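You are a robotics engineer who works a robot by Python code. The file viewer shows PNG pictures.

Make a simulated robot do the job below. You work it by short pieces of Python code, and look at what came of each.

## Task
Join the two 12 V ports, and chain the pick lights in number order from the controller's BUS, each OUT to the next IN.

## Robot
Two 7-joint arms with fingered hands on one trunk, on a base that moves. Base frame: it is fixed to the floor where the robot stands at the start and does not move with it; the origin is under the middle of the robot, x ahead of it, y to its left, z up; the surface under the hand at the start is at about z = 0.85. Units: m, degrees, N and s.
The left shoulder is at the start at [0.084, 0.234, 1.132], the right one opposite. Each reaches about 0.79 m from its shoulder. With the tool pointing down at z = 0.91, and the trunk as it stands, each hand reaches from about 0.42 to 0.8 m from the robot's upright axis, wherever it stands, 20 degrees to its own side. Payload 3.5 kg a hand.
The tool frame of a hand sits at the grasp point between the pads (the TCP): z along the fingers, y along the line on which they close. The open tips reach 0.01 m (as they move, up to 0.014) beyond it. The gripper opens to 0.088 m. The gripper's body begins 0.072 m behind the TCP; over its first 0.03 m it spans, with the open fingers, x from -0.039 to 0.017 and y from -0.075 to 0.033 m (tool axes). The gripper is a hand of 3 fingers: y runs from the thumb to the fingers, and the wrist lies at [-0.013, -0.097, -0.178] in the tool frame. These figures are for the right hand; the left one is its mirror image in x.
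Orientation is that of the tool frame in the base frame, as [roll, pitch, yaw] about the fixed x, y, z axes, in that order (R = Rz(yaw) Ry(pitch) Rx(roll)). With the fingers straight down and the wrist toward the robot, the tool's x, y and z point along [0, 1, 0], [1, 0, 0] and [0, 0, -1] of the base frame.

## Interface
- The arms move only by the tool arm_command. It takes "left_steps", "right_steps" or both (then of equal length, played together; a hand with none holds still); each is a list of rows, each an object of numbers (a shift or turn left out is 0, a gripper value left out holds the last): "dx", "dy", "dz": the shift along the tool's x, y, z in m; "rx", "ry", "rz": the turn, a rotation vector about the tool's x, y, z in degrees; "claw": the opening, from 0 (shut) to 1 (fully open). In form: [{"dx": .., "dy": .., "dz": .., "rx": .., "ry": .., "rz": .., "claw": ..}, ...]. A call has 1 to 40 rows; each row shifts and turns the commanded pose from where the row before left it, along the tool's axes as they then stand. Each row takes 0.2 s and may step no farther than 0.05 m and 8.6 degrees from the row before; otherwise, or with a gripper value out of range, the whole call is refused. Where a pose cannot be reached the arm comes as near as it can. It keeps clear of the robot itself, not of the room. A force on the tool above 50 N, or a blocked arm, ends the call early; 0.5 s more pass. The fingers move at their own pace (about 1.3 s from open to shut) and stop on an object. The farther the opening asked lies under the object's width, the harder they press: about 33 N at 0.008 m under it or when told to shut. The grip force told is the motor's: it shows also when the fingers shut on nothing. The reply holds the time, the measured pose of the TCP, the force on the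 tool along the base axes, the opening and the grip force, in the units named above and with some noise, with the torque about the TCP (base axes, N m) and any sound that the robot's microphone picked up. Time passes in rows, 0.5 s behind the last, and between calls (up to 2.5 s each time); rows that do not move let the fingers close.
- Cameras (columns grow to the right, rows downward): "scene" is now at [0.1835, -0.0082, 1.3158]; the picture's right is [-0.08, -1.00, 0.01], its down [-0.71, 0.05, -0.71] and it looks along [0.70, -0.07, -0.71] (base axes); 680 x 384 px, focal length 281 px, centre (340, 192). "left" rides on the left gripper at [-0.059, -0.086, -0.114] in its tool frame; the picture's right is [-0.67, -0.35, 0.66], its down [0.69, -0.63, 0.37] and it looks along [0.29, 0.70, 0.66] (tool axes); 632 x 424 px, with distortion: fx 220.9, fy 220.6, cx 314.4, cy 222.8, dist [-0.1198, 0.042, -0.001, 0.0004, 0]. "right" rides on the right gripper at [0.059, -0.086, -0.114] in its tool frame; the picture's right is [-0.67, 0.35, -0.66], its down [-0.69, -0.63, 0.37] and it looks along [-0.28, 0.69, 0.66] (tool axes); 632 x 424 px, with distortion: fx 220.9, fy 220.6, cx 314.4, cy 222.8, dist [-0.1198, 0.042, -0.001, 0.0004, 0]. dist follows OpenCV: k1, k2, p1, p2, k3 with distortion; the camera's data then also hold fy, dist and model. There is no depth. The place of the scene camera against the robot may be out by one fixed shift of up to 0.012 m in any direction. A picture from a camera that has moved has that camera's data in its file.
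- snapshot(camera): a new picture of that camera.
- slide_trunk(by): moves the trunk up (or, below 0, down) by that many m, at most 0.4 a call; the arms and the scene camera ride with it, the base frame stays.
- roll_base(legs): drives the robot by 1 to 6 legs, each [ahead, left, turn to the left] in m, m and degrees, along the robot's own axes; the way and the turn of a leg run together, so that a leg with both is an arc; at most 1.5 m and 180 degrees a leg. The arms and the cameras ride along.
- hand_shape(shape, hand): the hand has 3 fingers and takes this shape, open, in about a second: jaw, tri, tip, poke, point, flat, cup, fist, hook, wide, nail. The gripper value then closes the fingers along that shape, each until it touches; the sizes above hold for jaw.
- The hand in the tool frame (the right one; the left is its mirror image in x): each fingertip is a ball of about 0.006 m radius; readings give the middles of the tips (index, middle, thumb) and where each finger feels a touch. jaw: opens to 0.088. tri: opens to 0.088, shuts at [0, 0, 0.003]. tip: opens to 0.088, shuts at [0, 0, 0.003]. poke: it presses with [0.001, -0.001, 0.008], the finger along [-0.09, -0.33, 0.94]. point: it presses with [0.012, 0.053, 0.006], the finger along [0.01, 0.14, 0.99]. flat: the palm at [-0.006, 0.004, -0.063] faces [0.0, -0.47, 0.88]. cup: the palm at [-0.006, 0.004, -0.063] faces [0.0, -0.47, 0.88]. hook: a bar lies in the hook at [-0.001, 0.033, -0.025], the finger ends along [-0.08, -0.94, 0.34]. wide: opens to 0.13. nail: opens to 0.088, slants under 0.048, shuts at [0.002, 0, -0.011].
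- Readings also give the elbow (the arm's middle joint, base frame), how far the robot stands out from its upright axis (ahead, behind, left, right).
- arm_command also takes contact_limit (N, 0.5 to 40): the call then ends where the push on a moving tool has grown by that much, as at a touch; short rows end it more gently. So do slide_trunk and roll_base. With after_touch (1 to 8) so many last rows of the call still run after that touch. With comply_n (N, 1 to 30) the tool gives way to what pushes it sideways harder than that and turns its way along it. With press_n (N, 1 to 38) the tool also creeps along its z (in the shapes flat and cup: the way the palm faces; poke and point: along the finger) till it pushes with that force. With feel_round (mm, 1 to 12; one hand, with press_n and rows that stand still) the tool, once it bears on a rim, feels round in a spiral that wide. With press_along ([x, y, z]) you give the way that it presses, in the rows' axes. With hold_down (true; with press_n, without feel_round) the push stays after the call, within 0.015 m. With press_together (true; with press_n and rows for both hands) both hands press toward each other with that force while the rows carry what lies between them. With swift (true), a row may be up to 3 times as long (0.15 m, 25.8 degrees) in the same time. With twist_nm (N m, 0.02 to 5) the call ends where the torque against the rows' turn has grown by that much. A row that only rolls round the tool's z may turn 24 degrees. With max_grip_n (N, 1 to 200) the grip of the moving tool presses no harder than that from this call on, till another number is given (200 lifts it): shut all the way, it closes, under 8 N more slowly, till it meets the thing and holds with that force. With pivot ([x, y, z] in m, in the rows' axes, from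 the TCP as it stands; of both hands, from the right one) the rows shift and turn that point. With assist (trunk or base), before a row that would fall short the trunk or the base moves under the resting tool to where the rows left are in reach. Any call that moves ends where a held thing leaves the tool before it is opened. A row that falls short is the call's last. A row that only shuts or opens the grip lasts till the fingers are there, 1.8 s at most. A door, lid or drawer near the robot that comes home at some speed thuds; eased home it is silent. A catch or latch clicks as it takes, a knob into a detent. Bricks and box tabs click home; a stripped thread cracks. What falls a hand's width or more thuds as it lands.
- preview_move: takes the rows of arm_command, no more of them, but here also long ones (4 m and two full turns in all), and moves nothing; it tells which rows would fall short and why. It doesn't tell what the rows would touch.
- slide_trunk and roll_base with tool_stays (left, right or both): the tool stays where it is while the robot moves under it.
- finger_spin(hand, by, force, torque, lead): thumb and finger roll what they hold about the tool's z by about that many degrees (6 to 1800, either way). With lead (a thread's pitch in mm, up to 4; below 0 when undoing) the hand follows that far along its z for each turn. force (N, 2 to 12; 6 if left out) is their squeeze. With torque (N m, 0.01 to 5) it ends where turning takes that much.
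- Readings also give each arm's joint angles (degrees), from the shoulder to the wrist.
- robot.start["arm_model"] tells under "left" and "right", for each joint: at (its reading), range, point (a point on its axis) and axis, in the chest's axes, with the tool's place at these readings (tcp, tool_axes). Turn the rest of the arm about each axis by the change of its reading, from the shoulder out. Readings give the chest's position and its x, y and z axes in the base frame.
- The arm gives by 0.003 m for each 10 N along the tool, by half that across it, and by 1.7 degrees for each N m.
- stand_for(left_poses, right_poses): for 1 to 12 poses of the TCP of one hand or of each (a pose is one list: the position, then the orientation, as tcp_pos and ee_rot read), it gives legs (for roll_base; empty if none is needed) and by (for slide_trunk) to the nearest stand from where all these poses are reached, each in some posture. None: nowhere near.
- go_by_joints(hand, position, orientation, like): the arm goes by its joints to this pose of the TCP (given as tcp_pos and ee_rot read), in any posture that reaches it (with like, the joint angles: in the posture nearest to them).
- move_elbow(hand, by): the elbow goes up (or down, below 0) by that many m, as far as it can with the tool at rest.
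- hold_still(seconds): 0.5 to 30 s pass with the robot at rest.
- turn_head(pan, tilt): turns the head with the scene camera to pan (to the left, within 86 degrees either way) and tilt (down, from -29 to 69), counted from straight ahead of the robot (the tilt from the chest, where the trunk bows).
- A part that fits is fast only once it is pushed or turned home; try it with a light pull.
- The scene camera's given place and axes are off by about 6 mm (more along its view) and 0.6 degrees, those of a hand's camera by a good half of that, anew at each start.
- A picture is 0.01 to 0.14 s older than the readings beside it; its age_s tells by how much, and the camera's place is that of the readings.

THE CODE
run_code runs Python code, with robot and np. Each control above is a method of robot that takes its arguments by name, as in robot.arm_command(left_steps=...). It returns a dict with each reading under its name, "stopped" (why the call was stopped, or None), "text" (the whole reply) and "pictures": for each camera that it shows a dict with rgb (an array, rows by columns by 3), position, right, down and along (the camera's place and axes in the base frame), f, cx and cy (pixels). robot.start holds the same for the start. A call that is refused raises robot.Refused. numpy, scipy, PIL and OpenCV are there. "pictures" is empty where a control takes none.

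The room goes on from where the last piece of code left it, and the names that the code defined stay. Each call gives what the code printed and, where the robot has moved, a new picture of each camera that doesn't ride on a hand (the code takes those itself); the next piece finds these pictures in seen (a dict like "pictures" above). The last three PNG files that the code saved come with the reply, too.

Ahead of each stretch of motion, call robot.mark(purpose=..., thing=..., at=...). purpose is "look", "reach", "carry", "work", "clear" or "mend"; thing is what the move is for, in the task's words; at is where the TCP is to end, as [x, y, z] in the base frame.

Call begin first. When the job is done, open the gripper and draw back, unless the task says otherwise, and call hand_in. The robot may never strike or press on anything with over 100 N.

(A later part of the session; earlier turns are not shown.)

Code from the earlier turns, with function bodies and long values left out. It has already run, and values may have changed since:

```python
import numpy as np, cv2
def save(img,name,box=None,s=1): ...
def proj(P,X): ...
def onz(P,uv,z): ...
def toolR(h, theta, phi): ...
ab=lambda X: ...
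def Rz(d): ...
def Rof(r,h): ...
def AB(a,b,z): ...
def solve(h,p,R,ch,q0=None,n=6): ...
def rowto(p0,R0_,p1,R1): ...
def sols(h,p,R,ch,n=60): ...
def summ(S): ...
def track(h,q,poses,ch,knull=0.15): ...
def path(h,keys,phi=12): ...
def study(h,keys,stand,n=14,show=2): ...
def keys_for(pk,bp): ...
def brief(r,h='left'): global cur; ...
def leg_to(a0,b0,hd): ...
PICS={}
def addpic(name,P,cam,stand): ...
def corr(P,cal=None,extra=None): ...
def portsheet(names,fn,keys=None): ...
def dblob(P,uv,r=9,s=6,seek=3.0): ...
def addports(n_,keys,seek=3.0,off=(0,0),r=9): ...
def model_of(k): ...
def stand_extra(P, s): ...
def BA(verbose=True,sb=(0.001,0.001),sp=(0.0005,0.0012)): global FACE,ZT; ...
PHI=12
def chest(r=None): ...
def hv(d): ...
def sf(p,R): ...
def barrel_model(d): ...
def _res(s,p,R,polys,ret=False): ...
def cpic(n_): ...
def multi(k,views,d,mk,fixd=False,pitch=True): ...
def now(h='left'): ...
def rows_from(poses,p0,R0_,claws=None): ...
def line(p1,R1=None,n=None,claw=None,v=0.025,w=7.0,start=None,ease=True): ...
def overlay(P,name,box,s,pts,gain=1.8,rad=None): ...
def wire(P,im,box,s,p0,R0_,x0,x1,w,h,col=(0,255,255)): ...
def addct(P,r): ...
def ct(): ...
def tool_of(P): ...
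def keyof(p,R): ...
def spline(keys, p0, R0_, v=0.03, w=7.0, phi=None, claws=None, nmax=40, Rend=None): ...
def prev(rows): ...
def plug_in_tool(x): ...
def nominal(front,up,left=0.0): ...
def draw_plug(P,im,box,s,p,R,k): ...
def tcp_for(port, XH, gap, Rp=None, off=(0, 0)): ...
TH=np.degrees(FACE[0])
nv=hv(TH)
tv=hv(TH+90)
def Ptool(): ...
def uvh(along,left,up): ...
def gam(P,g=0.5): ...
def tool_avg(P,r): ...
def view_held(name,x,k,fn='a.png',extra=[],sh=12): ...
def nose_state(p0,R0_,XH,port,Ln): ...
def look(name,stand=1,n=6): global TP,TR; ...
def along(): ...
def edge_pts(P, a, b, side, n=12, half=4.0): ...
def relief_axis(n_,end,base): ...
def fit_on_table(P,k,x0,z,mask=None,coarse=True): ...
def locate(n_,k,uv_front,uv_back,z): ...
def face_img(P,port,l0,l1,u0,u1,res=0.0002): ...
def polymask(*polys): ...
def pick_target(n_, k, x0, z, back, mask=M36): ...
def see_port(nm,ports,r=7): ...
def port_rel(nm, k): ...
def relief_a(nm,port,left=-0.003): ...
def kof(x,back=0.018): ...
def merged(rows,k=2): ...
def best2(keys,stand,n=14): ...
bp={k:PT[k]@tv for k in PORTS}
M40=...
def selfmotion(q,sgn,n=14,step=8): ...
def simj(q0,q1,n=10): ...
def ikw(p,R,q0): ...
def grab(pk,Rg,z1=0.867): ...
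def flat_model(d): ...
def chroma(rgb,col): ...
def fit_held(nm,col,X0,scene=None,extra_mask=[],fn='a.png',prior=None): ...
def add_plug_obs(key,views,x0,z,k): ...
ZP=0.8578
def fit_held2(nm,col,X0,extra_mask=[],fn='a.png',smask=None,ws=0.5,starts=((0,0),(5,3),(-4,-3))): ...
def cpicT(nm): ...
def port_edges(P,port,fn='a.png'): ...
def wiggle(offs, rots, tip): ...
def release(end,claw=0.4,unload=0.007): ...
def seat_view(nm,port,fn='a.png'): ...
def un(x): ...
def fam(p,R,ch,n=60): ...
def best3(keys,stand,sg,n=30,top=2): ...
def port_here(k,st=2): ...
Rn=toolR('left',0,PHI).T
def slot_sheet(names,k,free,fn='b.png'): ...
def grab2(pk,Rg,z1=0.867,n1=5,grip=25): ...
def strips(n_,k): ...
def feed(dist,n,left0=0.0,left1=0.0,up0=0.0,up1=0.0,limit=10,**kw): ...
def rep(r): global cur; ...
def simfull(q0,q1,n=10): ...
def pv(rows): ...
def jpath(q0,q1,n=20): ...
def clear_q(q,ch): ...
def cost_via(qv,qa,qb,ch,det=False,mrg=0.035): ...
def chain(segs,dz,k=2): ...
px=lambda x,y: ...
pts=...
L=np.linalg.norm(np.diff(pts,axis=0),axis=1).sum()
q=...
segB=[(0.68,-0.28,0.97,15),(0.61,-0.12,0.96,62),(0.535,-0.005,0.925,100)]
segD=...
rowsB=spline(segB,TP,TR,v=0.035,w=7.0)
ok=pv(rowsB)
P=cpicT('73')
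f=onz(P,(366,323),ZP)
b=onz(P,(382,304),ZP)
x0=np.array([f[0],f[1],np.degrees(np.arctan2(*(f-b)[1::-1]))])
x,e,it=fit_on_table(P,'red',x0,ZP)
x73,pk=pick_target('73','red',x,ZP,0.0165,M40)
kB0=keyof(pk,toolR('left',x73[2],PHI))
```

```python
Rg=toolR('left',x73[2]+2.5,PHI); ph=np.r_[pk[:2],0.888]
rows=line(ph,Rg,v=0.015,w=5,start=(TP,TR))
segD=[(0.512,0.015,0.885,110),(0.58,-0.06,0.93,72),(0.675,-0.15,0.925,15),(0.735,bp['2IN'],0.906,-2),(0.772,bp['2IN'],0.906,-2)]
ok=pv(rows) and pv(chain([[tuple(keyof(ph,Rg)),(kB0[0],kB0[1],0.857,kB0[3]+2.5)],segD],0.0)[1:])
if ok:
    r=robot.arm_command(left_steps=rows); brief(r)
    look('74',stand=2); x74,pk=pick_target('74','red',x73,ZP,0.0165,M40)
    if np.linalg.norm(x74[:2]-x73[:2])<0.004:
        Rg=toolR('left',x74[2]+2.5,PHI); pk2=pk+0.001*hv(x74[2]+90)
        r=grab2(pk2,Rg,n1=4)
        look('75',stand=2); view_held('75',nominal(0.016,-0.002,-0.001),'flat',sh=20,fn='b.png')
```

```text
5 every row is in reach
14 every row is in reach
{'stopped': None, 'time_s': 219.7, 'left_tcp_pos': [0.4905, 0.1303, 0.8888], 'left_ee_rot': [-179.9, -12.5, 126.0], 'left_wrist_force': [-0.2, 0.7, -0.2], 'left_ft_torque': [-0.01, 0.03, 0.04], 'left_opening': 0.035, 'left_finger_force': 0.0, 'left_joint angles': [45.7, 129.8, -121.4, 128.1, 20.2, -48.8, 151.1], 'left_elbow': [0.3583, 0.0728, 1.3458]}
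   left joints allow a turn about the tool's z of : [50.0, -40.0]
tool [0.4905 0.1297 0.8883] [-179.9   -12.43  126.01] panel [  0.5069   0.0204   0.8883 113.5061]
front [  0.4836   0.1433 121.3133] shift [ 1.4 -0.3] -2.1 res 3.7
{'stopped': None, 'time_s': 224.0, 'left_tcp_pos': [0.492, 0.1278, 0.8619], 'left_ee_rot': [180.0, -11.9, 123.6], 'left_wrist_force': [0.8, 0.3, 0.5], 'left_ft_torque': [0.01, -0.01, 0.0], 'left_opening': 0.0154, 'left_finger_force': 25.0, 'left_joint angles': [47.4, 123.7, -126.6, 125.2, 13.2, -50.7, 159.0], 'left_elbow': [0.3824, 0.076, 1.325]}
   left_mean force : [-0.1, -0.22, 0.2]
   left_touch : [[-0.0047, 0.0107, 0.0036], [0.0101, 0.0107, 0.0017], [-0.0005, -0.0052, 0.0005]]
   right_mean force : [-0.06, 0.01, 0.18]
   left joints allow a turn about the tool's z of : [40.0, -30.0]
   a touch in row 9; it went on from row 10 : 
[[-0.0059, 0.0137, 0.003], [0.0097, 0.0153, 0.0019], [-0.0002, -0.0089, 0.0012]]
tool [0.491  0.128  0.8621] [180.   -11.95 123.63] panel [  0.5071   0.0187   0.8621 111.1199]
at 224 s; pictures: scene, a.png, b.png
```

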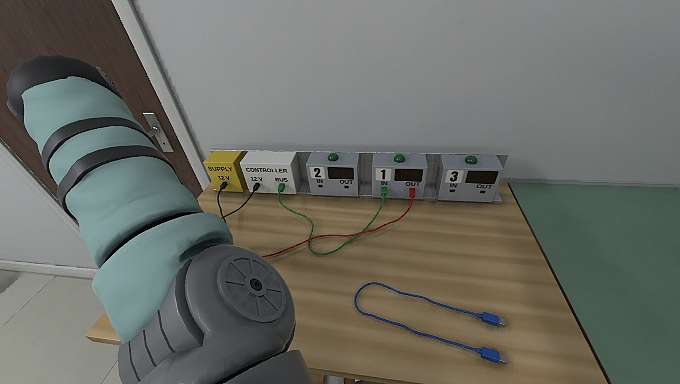

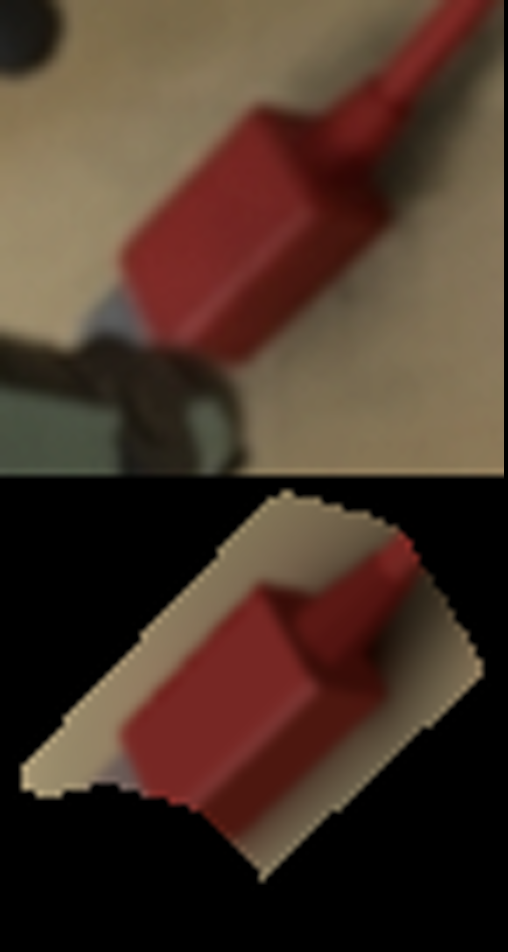

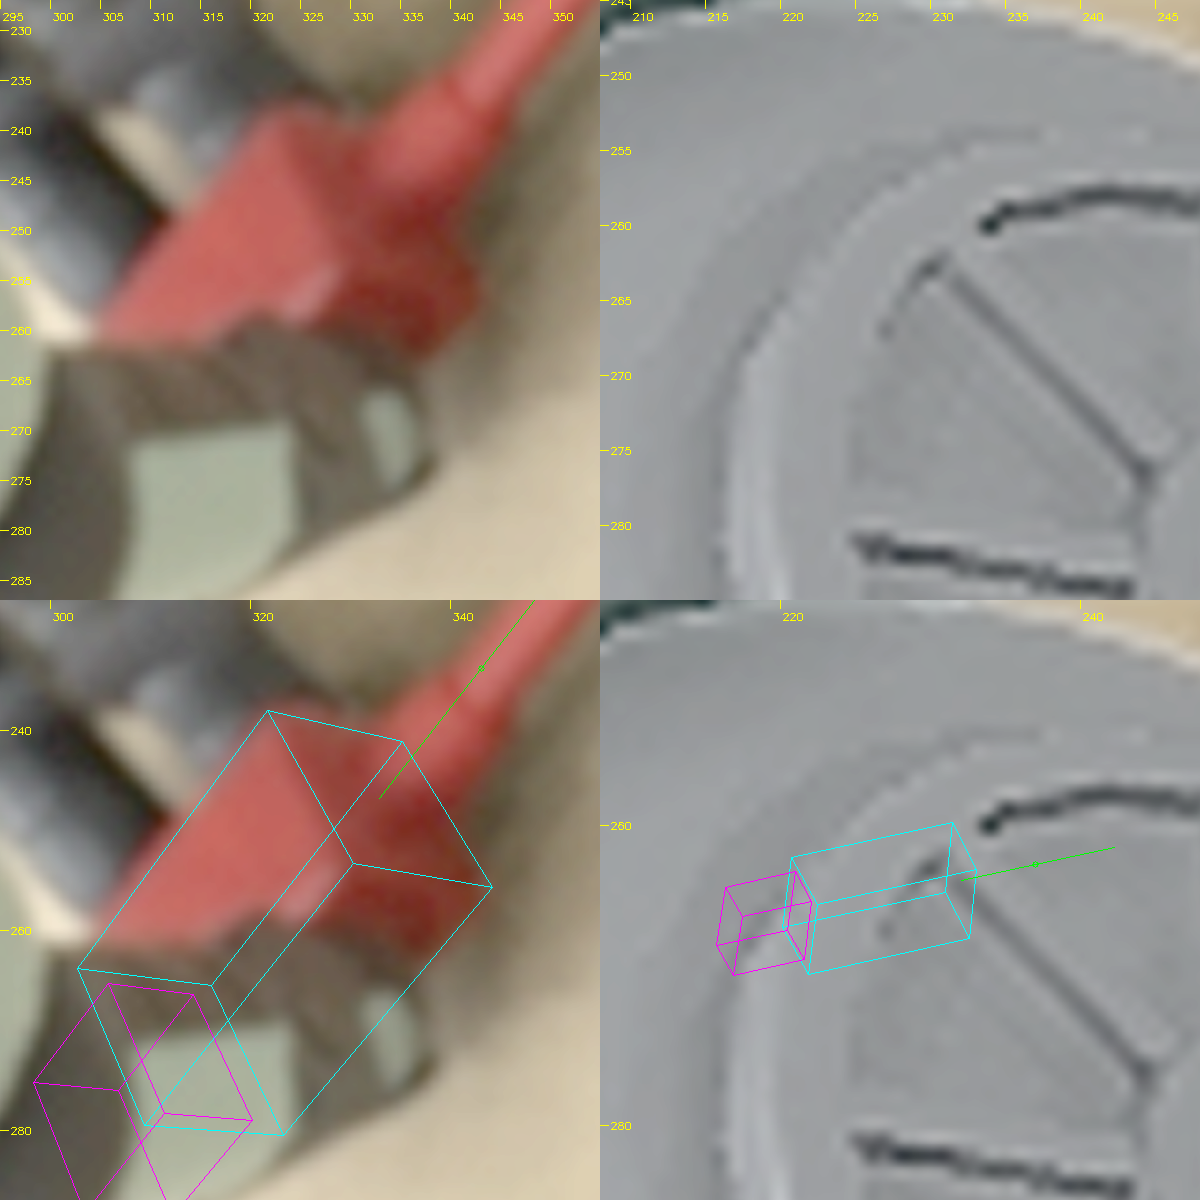

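```python
XH=np.r_[Rn@np.array([0.0165,-0.003,-0.0023]),-5,0,0]
port=port_here('2IN')-0.0010*tv
p1,R1=tcp_for(port,XH,0.035,Rp=Rz(TH-4.5)); k1=tuple(keyof(p1,R1)); print(k1)
segD=[(0.512,0.017,0.885,109),(0.575,-0.045,0.93,72),(0.67,-0.14,0.93,17),(0.705,-0.158,0.915,3),k1]
rows=spline(segD,TP,TR,v=0.026,w=6.5,Rend=R1)
if pv(rows):
    robot.mark(purpose='carry',thing='red cable plug to IN of pick light 2',at=[float(v) for v in AB(0.769,bp['2IN'],0.905)])
    r=robot.arm_command(left_steps=rows); brief(r); print(r['left_fingertips'])
    look('76',stand=2)
    port_edges(cpicT('76'),port,'d.png')
    P=cpic('S76'); save(gam(P,0.7)['rgb'],'c.png',s=2); view_held('76',XH,'flat',sh=16,extra=[port]); print(nose_state(TP,TR,XH,port,0.0122))
```

```text
(np.float64(0.7301575798986428), np.float64(-0.16105366140255245), np.float64(0.906571581502923), np.float64(0.5))
22 every row is in reach
{'stopped': None, 'time_s': 228.8, 'left_tcp_pos': [0.7476, 0.0007, 0.9057], 'left_ee_rot': [179.8, -12.1, 13.2], 'left_wrist_force': [-0.6, 0.2, -0.7], 'left_ft_torque': [0.0, 0.03, -0.02], 'left_opening': 0.0143, 'left_finger_force': 25.2, 'left_joint angles': [83.0, 98.5, -141.9, 65.3, 5.6, 57.6, 31.9], 'left_elbow': [0.4869, 0.0221, 1.2663]}
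   left_touch : [[-0.0008, 0.0101, 0.0018], [0.0071, 0.0095, 0.0016], [-0.0025, -0.0063, 0.0008]]
   left joints allow a turn about the tool's z of : [240.0, -40.0]
[[-0.0004, 0.013, 0.0018], [0.0084, 0.0117, 0.002], [-0.0012, -0.0084, 0.0008]]
tool [0.7475 0.0009 0.9054] [179.75 -12.06  13.18] panel [ 0.73   -0.161   0.9054  0.6728]
left edge 6.5 right edge -9.2 top 4.5 bottom -4.0
tip: depth -23.0 left -0.9 up -1.1 mm; yaw -4.4 pitch 0.1
at 229 s; pictures: scene, d.png, c.png, a.png
```

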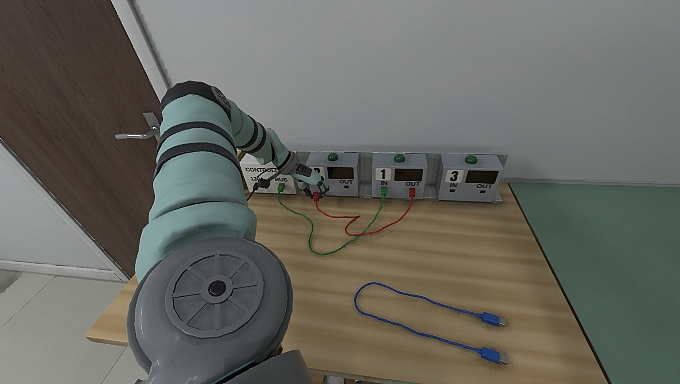

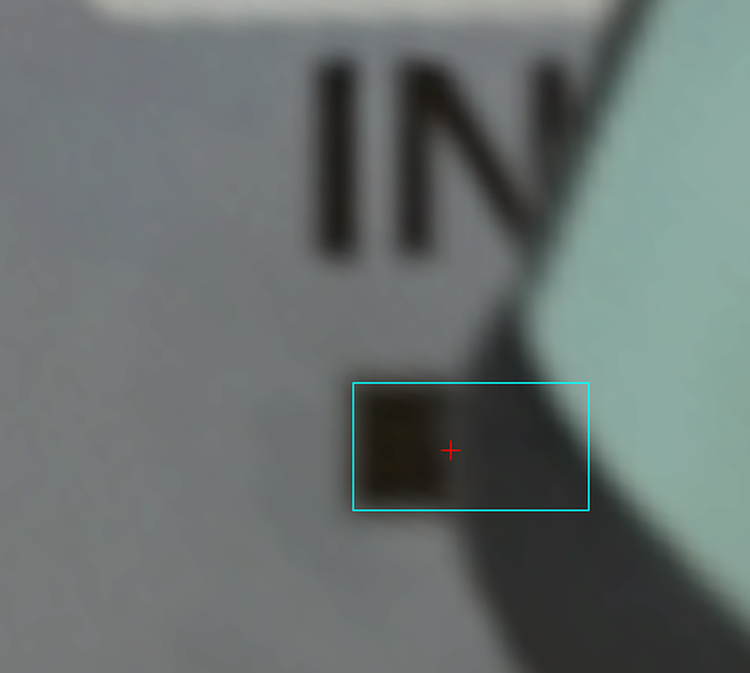

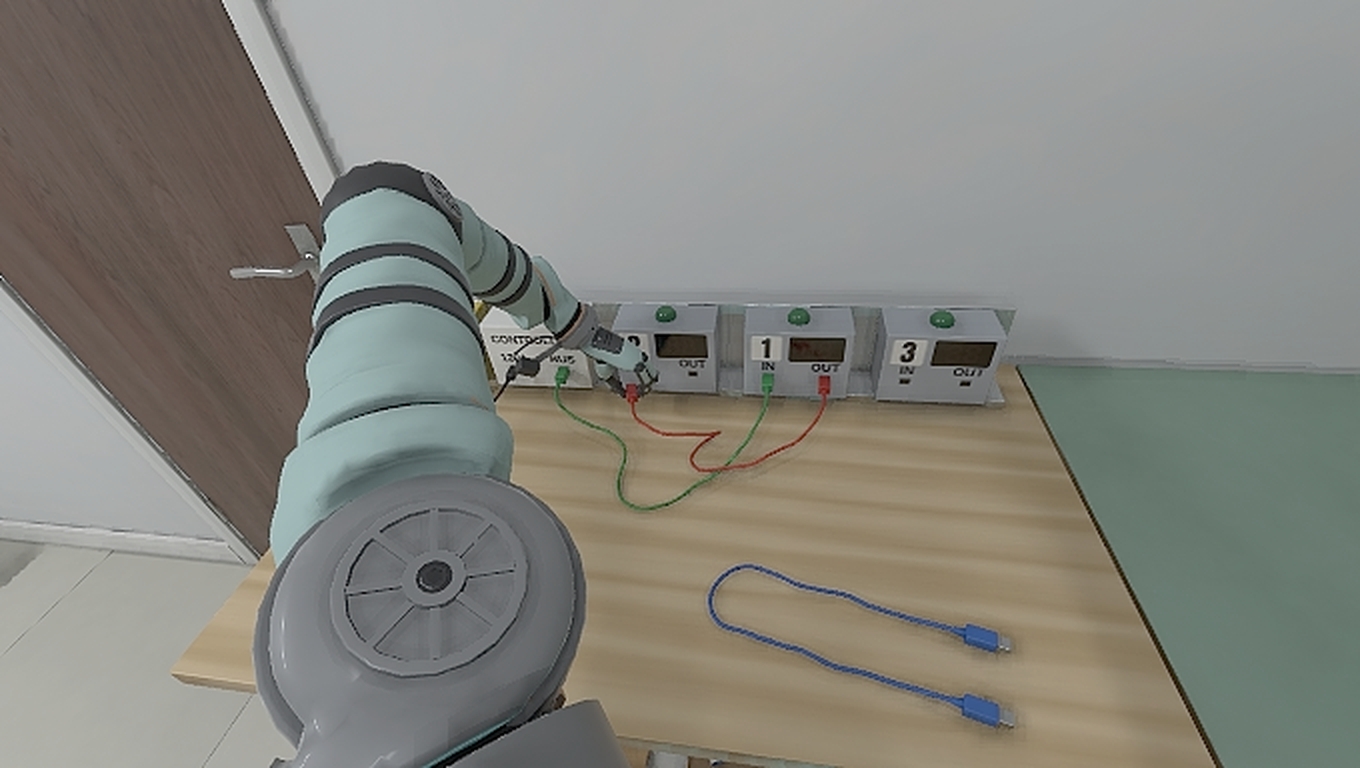

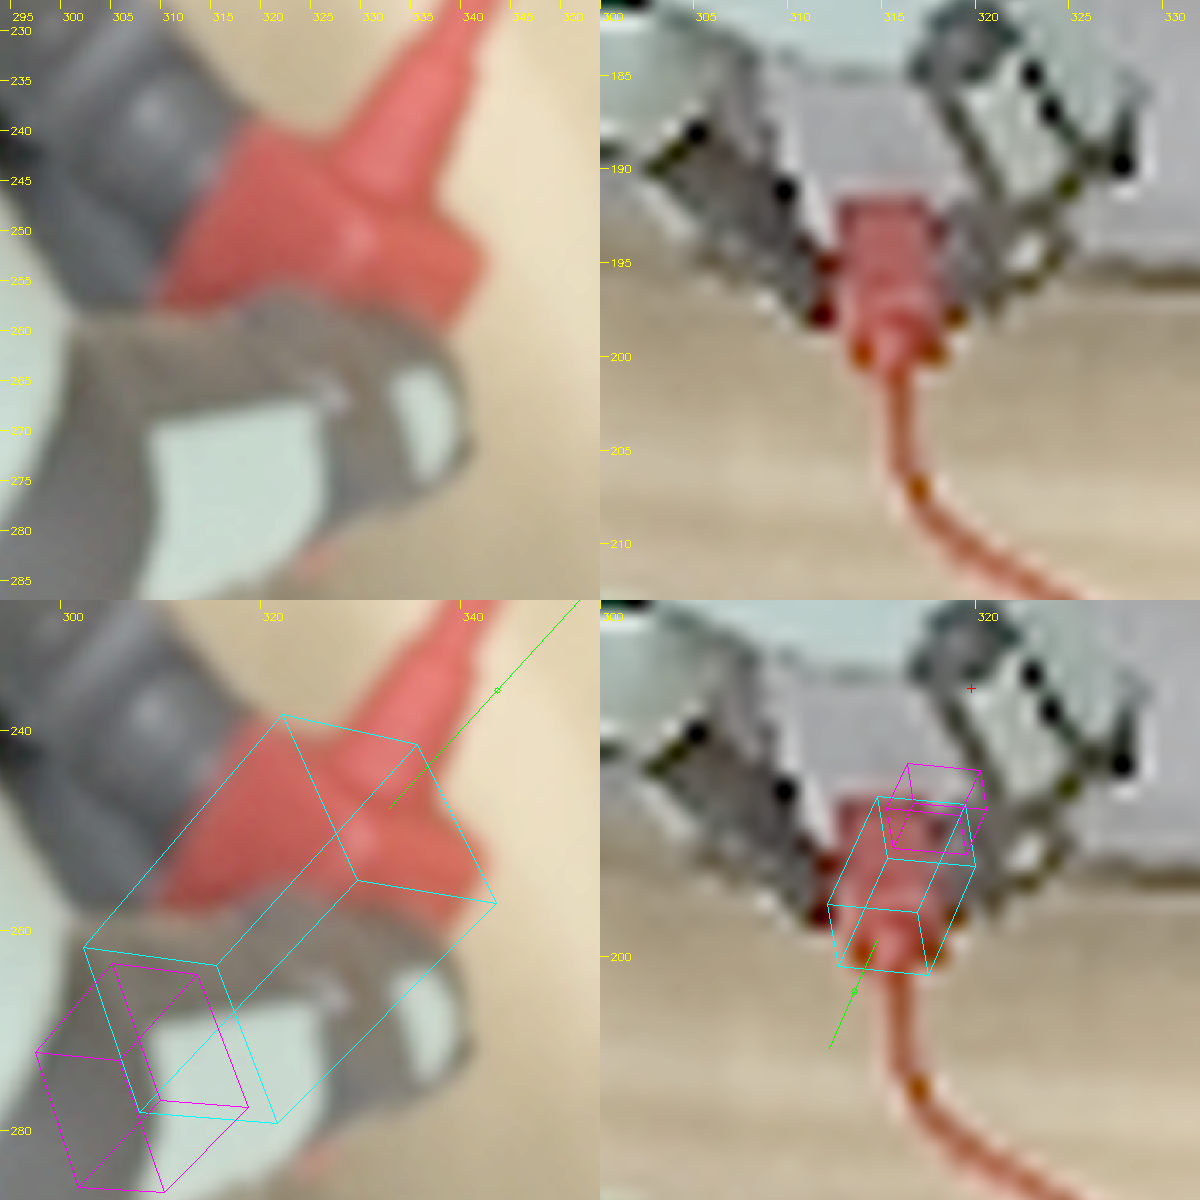

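```python
r=robot.hold_still(seconds=0.6); rep(r)
look('77',stand=2); free=['2OUT','3IN','3OUT']; slot_sheet(['S76','S77'],'2IN',free)
X0=np.r_[Rn@np.array([0.016,0.001,-0.002]),11,0,0]
X77=fit_held2('77','red',X0,starts=((11,0),(15,3),(7,-3)),fn='c.png'); print(nose_state(TP,TR,X77,port,0.0122)); view_held('77',X77,'flat',sh=16,extra=[port])
```

```text
229.4 stopped: None | tcp [ 0.7299 -0.161   0.9058  0.6935] | F n,t,z -0.4 -0.4 0.2 | open 0.0139 25.1 
  tips [[-0.0015, 0.0134, 0.0028], [0.01, 0.0122, 0.0015], [-0.002, -0.0101, 0.0008]] 
  touch [[-0.0004, 0.0105, 0.0019], [0.0082, 0.0094, 0.0021], [0.0, -0.0061, 0.0012]] []
tool [0.7473 0.0011 0.9055] [179.77 -12.03  13.21] panel [ 0.7298 -0.1608  0.9055  0.7051]
  front [16.   3.4  0.7] tip [27.   5.9  1.8] ypr [13.2  5.6 -0.6] scene off [ 0.2 -0.4 -0.2] 1.745
  front [15.9  3.7  1. ] tip [26.8  6.4  2.3] ypr [14.   6.4 -0.8] scene off [ 0.1 -0.5 -0.1] 1.744
  front [15.7  3.9  1.1] tip [26.7  6.5  2.2] ypr [13.3  5.4 -0.3] scene off [ 0.3 -0.8 -0.3] 1.751
tip: depth -24.2 left 10.0 up 3.5 mm; yaw 14.7 pitch 6.4
at 229 s; pictures: scene, b.png, c.png, a.png
```

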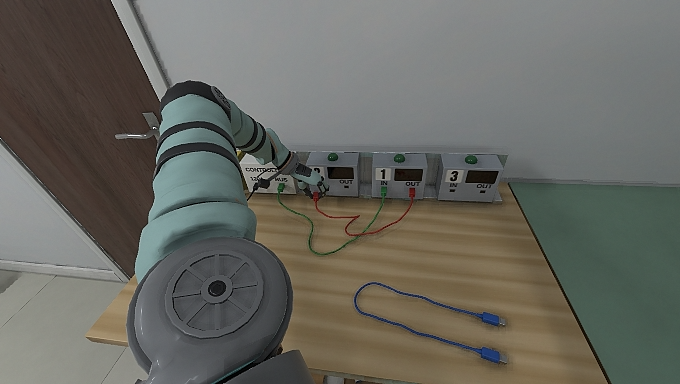

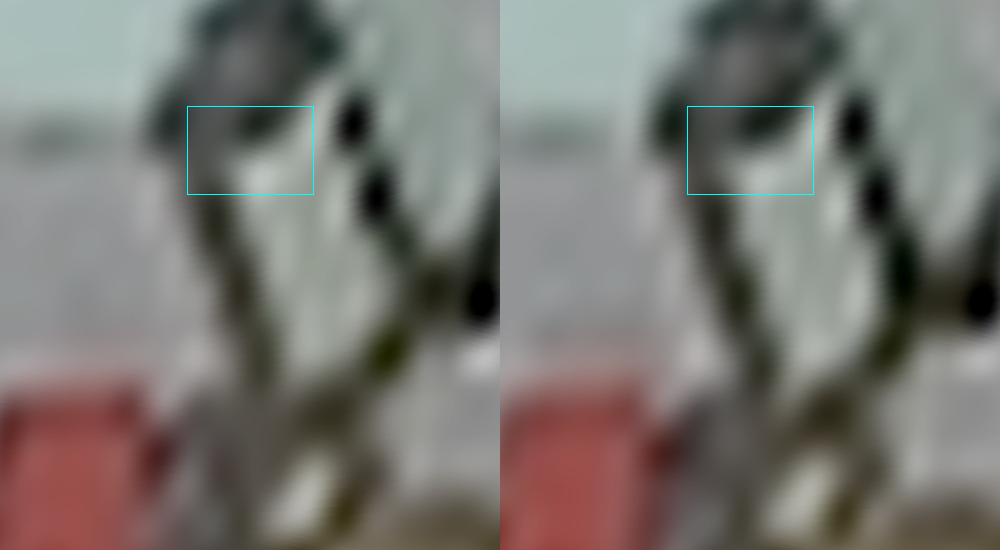

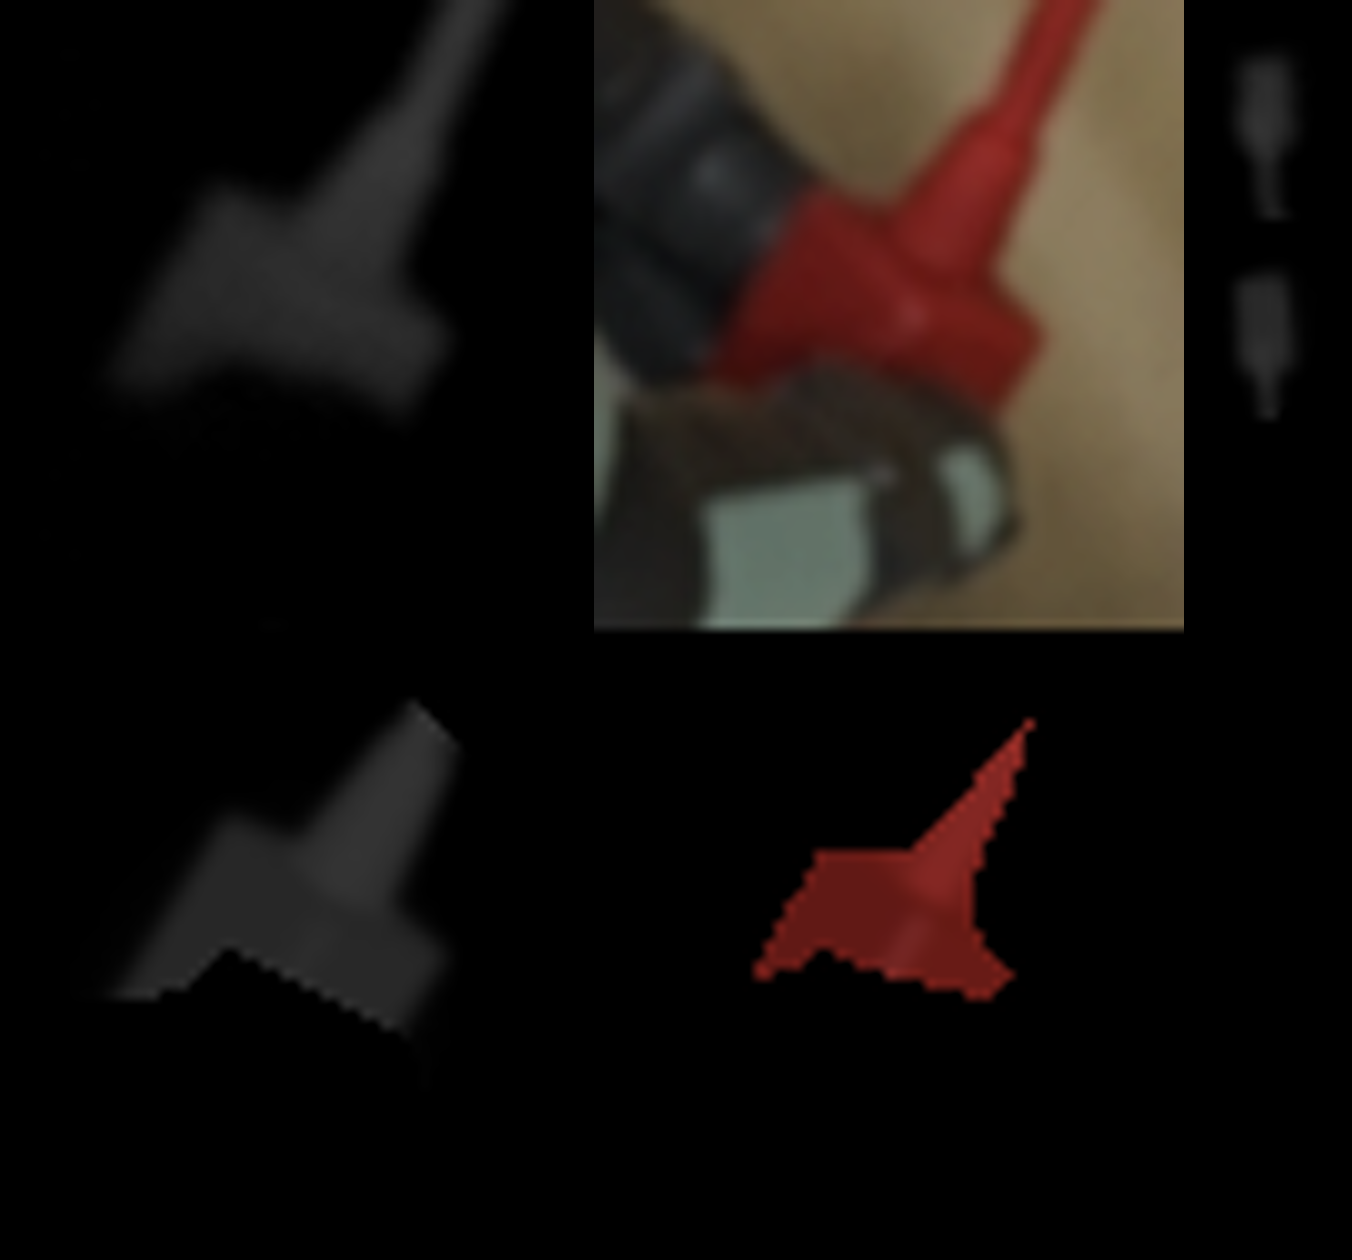

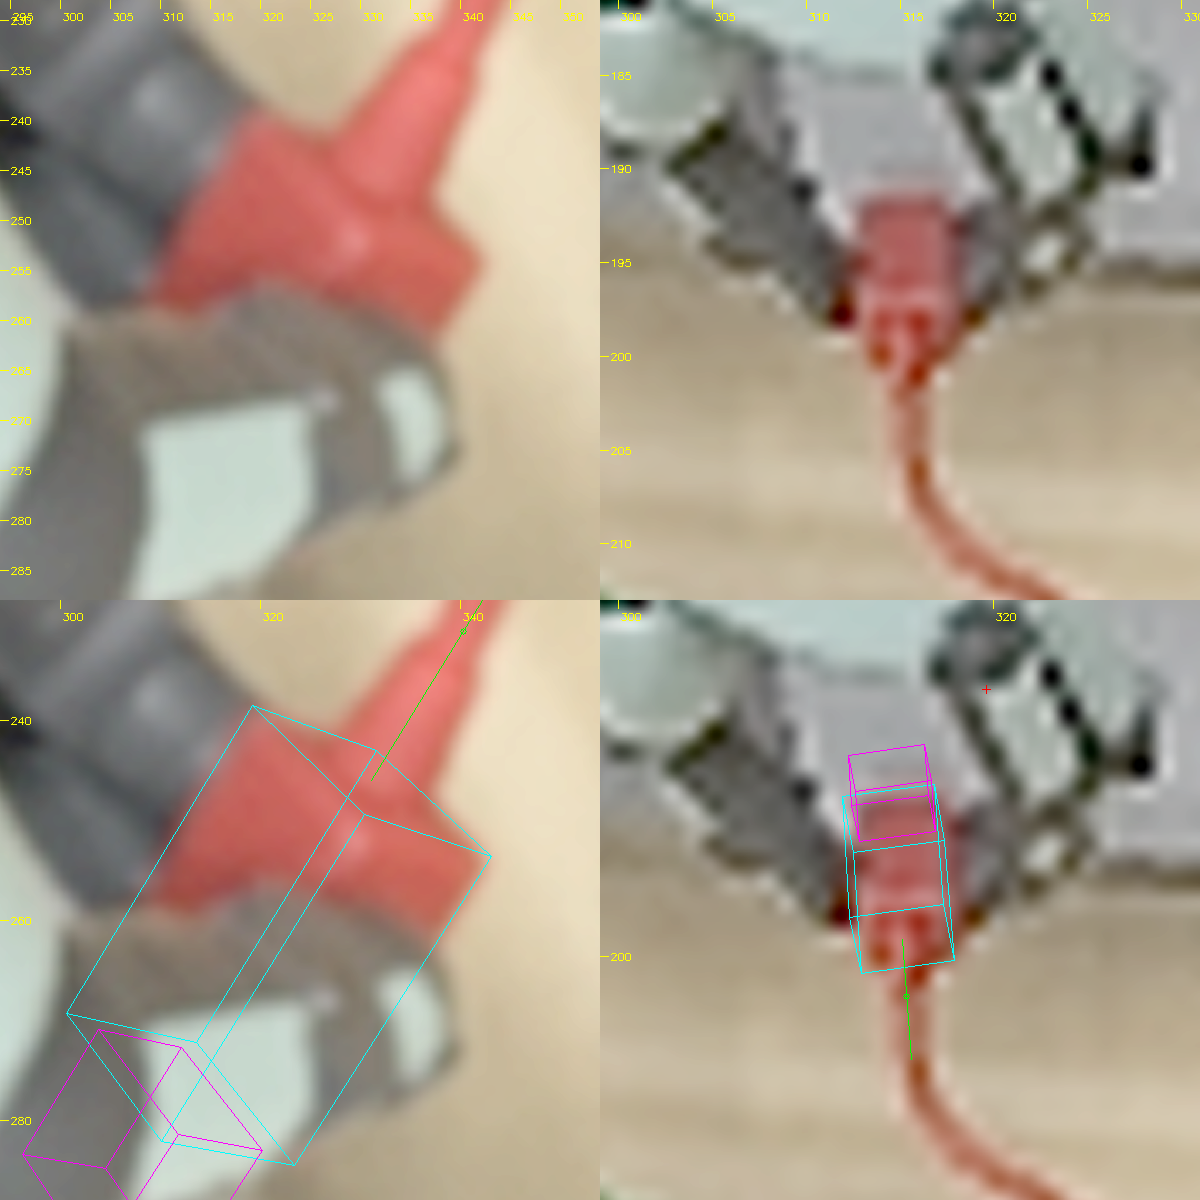

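```python
XH=np.r_[Rn@np.array([0.0161,0.0025,-0.0004]),11.5,3.5,-0.5]
print(nose_state(TP,TR,XH,port,0.0122))
R1=toolR('left',TH-14.5,PHI); pp,Rp=plug_in_tool(XH); tip=pp+0.0118*Rp[:,0]
p1=port+0.0002*tv-0.006*nv-R1@tip
rows=line(p1,R1,n=5,start=(TP,TR))
if pv(rows):
    r=robot.arm_command(left_steps=rows); rep(r)
    look('78',stand=2,n=10); slot_sheet(['S78'],'2IN',free)
    X78=fit_held2('78','red',XH,starts=((11,3),(15,6),(7,-1)),fn='c.png'); print(nose_state(TP,TR,XH,port,0.0122)); print(nose_state(TP,TR,X78,port,0.0122)); view_held('78',X78,'flat',sh=16,extra=[port])
```

```text
tip: depth -23.9 left 8.4 up 1.5 mm; yaw 12.2 pitch 3.5
5 every row is in reach
230.9 stopped: None | tcp [  0.7482  -0.1614   0.9042 -14.6065] | F n,t,z 0.5 -0.1 1.1 | open 0.0124 25.1 
  tips [[-0.0016, 0.0098, 0.0028], [0.0087, 0.011, 0.0017], [-0.002, -0.0101, 0.0008]] 
  touch [[-0.0004, 0.011, 0.0017], [0.0078, 0.0085, 0.0021], [0.0007, -0.0058, 0.001]] []
tool [0.7654 0.0046 0.905 ] [-179.87  -12.     -2.05] panel [  0.7482  -0.1613   0.905  -14.5599]
  front [14.2 -1.1 -8.5] tip [ 24.9  -1.  -12.1] ypr [  0.3 -18.6   6.3] scene off [ 0.  -0.4 -0.3] 1.807
  front [14.5 -1.2 -8.8] tip [ 25.2  -1.1 -12.4] ypr [  0.6 -18.6   5.8] scene off [-0.3 -0.2  0. ] 1.804
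  front [14.4 -1.2 -8.8] tip [ 25.1  -1.2 -12.5] ypr [  0.4 -18.8   5.6] scene off [-0.1 -0.2 -0.2] 1.799
tip: depth -5.1 left 0.4 up 1.0 mm; yaw -3.0 pitch 3.5
tip: depth -8.6 left -5.0 up -12.1 mm; yaw -14.0 pitch -18.8
at 232 s; pictures: scene, b.png, c.png, a.png
```

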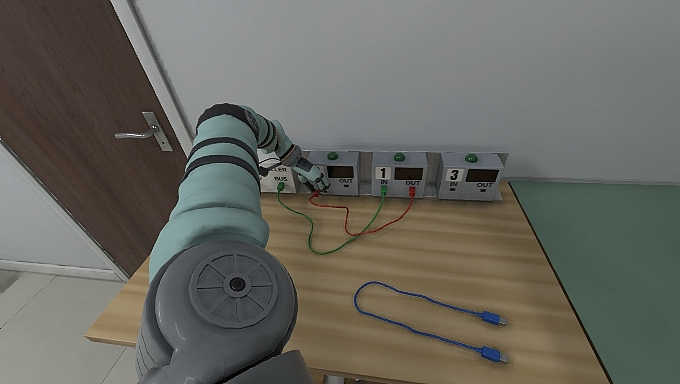

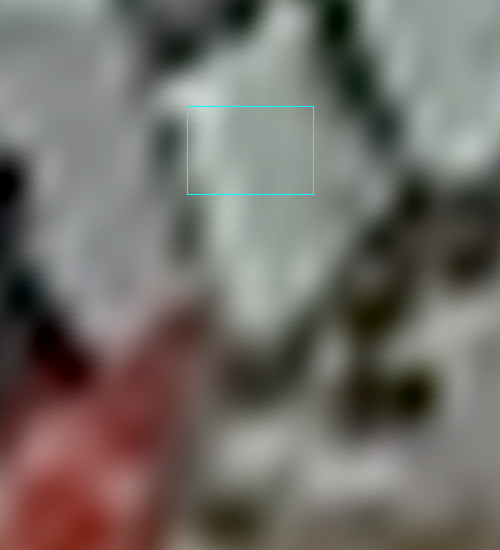

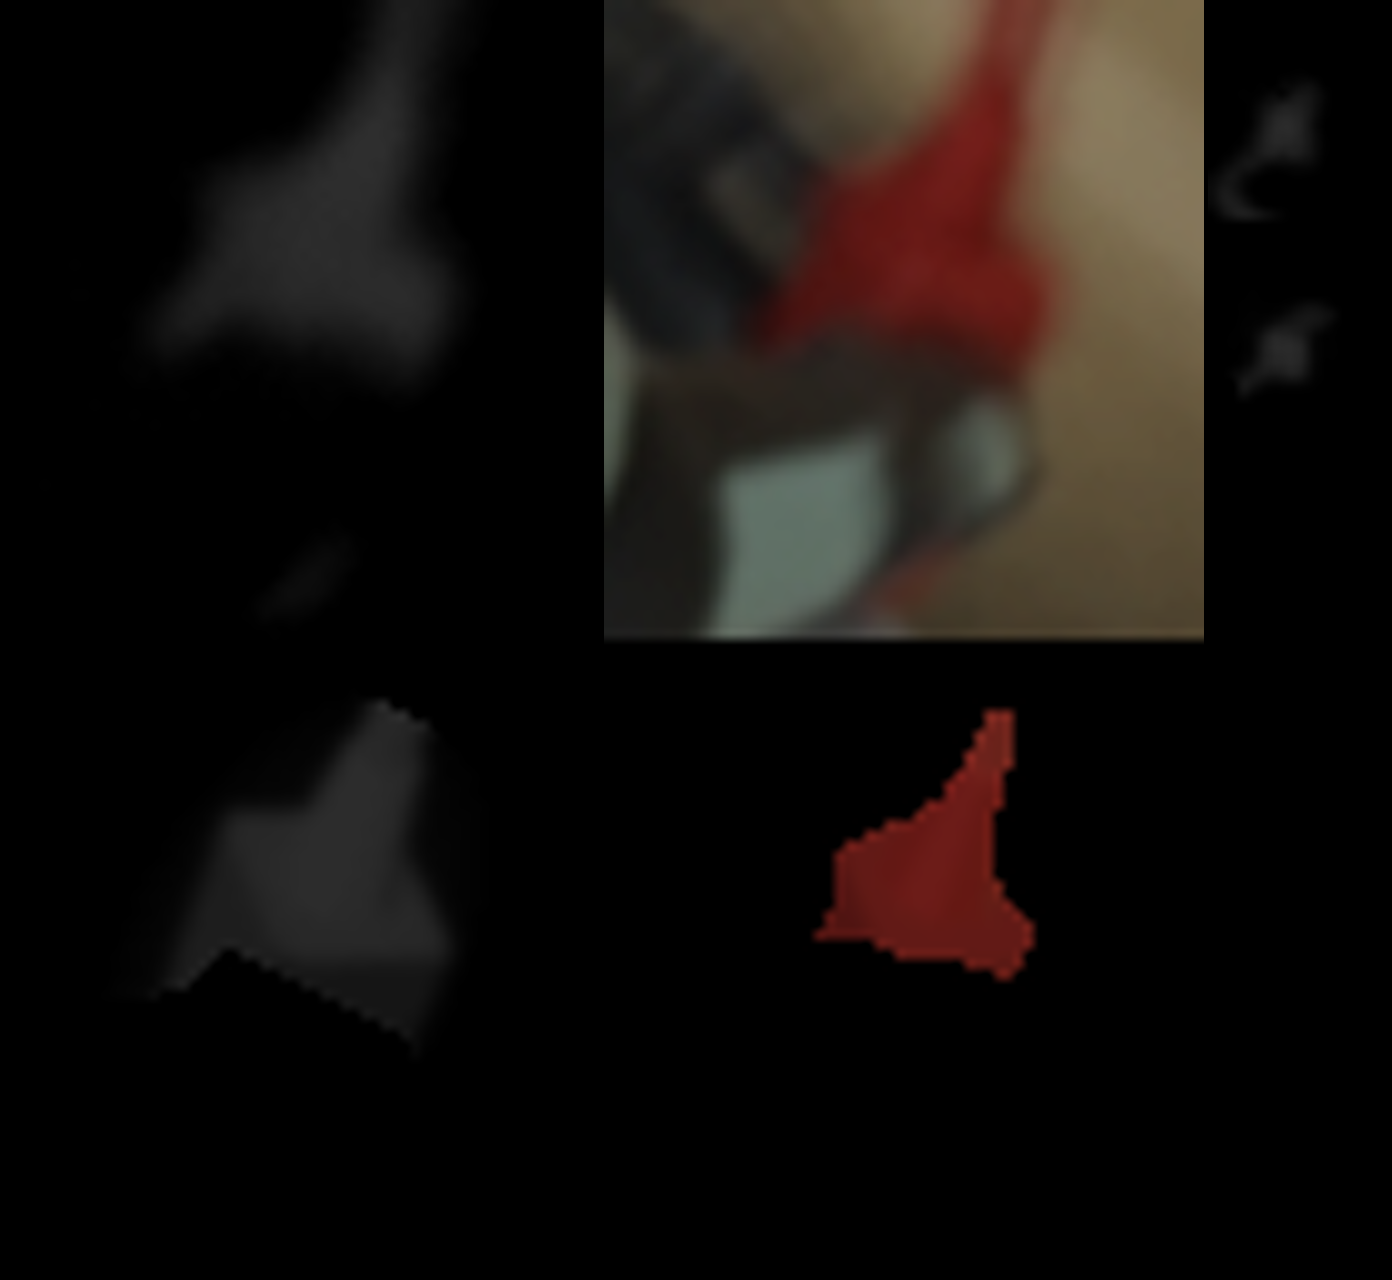

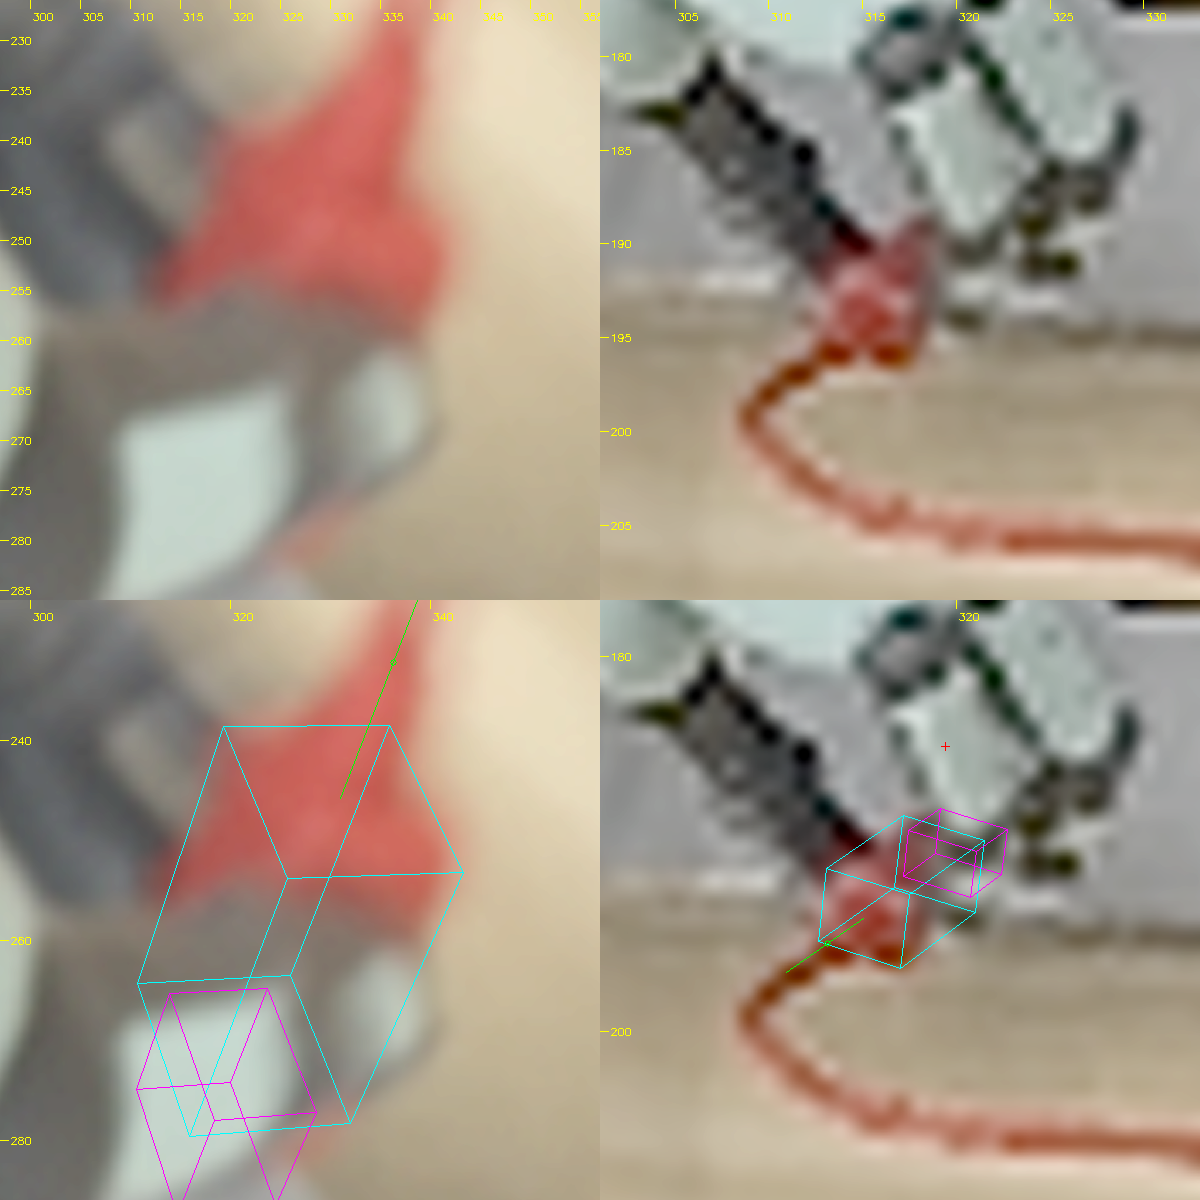

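```python
ke=(0.712,-0.188,0.874,-12)
robot.mark(purpose='mend',thing='set the red plug down to grip it anew',at=[float(v) for v in AB(ke[0],ke[1],0.862)])
rows=spline([(0.725,-0.176,0.895,-13),ke],TP,TR,v=0.02,w=6.0)
Re=toolR('left',TH+ke[3],PHI)
rows+=line(AB(ke[0],ke[1],0.859),Re,n=7,start=(AB(*ke[:3]),Re),ease=False)
up=Re.T@np.array([0,0,0.0015])
rows+=[dict(claw=0.2),dict(claw=0.28,dx=float(up[0]),dy=float(up[1]),dz=float(up[2])),dict(claw=0.35),dict(claw=0.4)]
P=cpic('S78'); im=gam(P,0.7)['rgb'].copy()
for X in (AB(ke[0],ke[1],0.855),AB(ke[0]+0.028,ke[1]-0.006,0.855),AB(ke[0]-0.025,ke[1]+0.005,0.855),AB(ke[0]+0.005,ke[1]+0.03,0.855),AB(ke[0]-0.005,ke[1]-0.03,0.855)): cv2.drawMarker(im,tuple(int(v) for v in np.round(proj(P,X))),(0,0,255),0,3)
save(im,'a.png',box=(260,160,400,270),s=8); pv(rows)
for uv in ((309,221),(313,228),(312,236),(300,215),(330,206),(346,208)): print(uv,ab(onz(P,uv,0.86)).round(3))
```

```text
17 every row is in reach
(309, 221) [ 0.671 -0.152  0.86 ]
(313, 228) [ 0.646 -0.169  0.86 ]
(312, 236) [ 0.617 -0.173  0.86 ]
(300, 215) [ 0.693 -0.119  0.86 ]
(330, 206) [ 0.738 -0.2    0.86 ]
(346, 208) [ 0.732 -0.249  0.86 ]
at 232 s; pictures: scene, a.png
```

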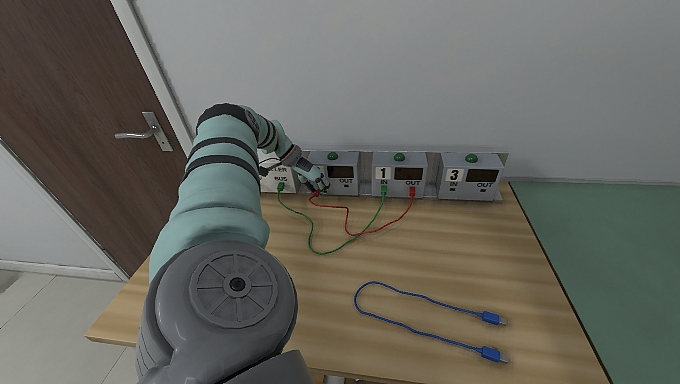

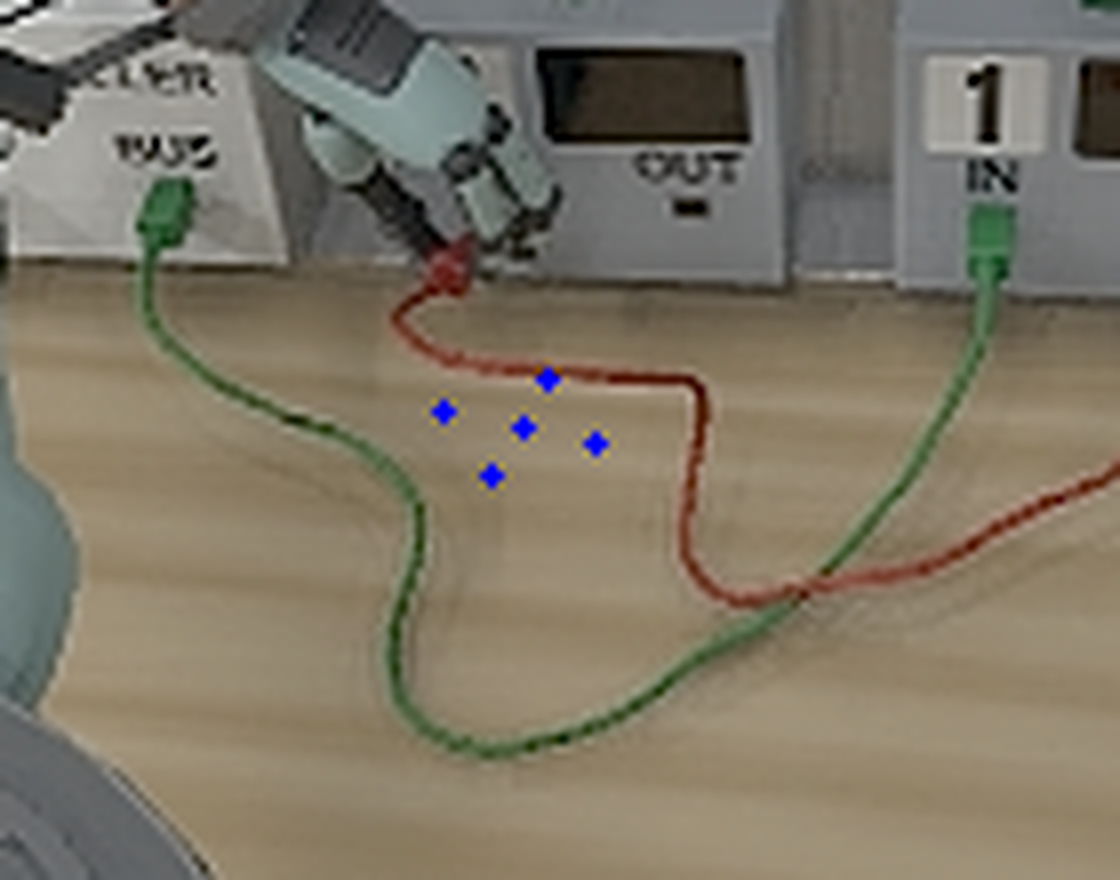

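```python
ke=(0.635,-0.075,0.876,8)
Re=toolR('left',TH+ke[3],PHI)
rowsa=spline([(0.715,-0.15,0.912,-10),(0.66,-0.10,0.905,2),ke],TP,TR,v=0.022,w=6.0)
rowsb=line(AB(ke[0],ke[1],0.858),Re,n=7,start=(AB(*ke[:3]),Re),ease=False)
up=Re.T@np.array([0,0,0.0015])
opn=[dict(claw=0.2),dict(claw=0.28,dx=float(up[0]),dy=float(up[1]),dz=float(up[2])),dict(claw=0.35),dict(claw=0.4)]
if pv(rowsa+rowsb):
    robot.mark(purpose='mend',thing='set the red plug down to grip it anew',at=[float(v) for v in AB(ke[0],ke[1],0.862)])
    r=robot.arm_command(left_steps=rowsa,max_grip_n=8); rep(r); print(r['left_joint angles'])
    look('79',stand=2); view_held('79',nominal(0.016,-0.003,-0.001),'flat',sh=20); save(gam(PICS['L79'],0.7)['rgb'],'b.png',s=2)
```

```text
18 every row is in reach
234.2 stopped: None | tcp [ 0.6364 -0.0758  0.8758  7.7935] | F n,t,z -0.3 0.1 0.5 | open 0.0141 7.8 
  tips [[-0.0045, 0.0115, 0.0025], [0.0085, 0.0135, 0.0032], [-0.0002, -0.0098, 0.0025]] 
  touch [[-0.0047, 0.0099, 0.0027], [0.007, 0.0117, 0.0065], [0.0007, -0.0051, 0.0017]] []
[64.3, 112.7, -132.7, 83.9, 18.3, 49.1, 16.7]
tool [0.6365 0.0638 0.8764] [179.86 -12.11  20.27] panel [ 0.6352 -0.0756  0.8764  7.7672]
at 234 s; pictures: scene, a.png, b.png
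```

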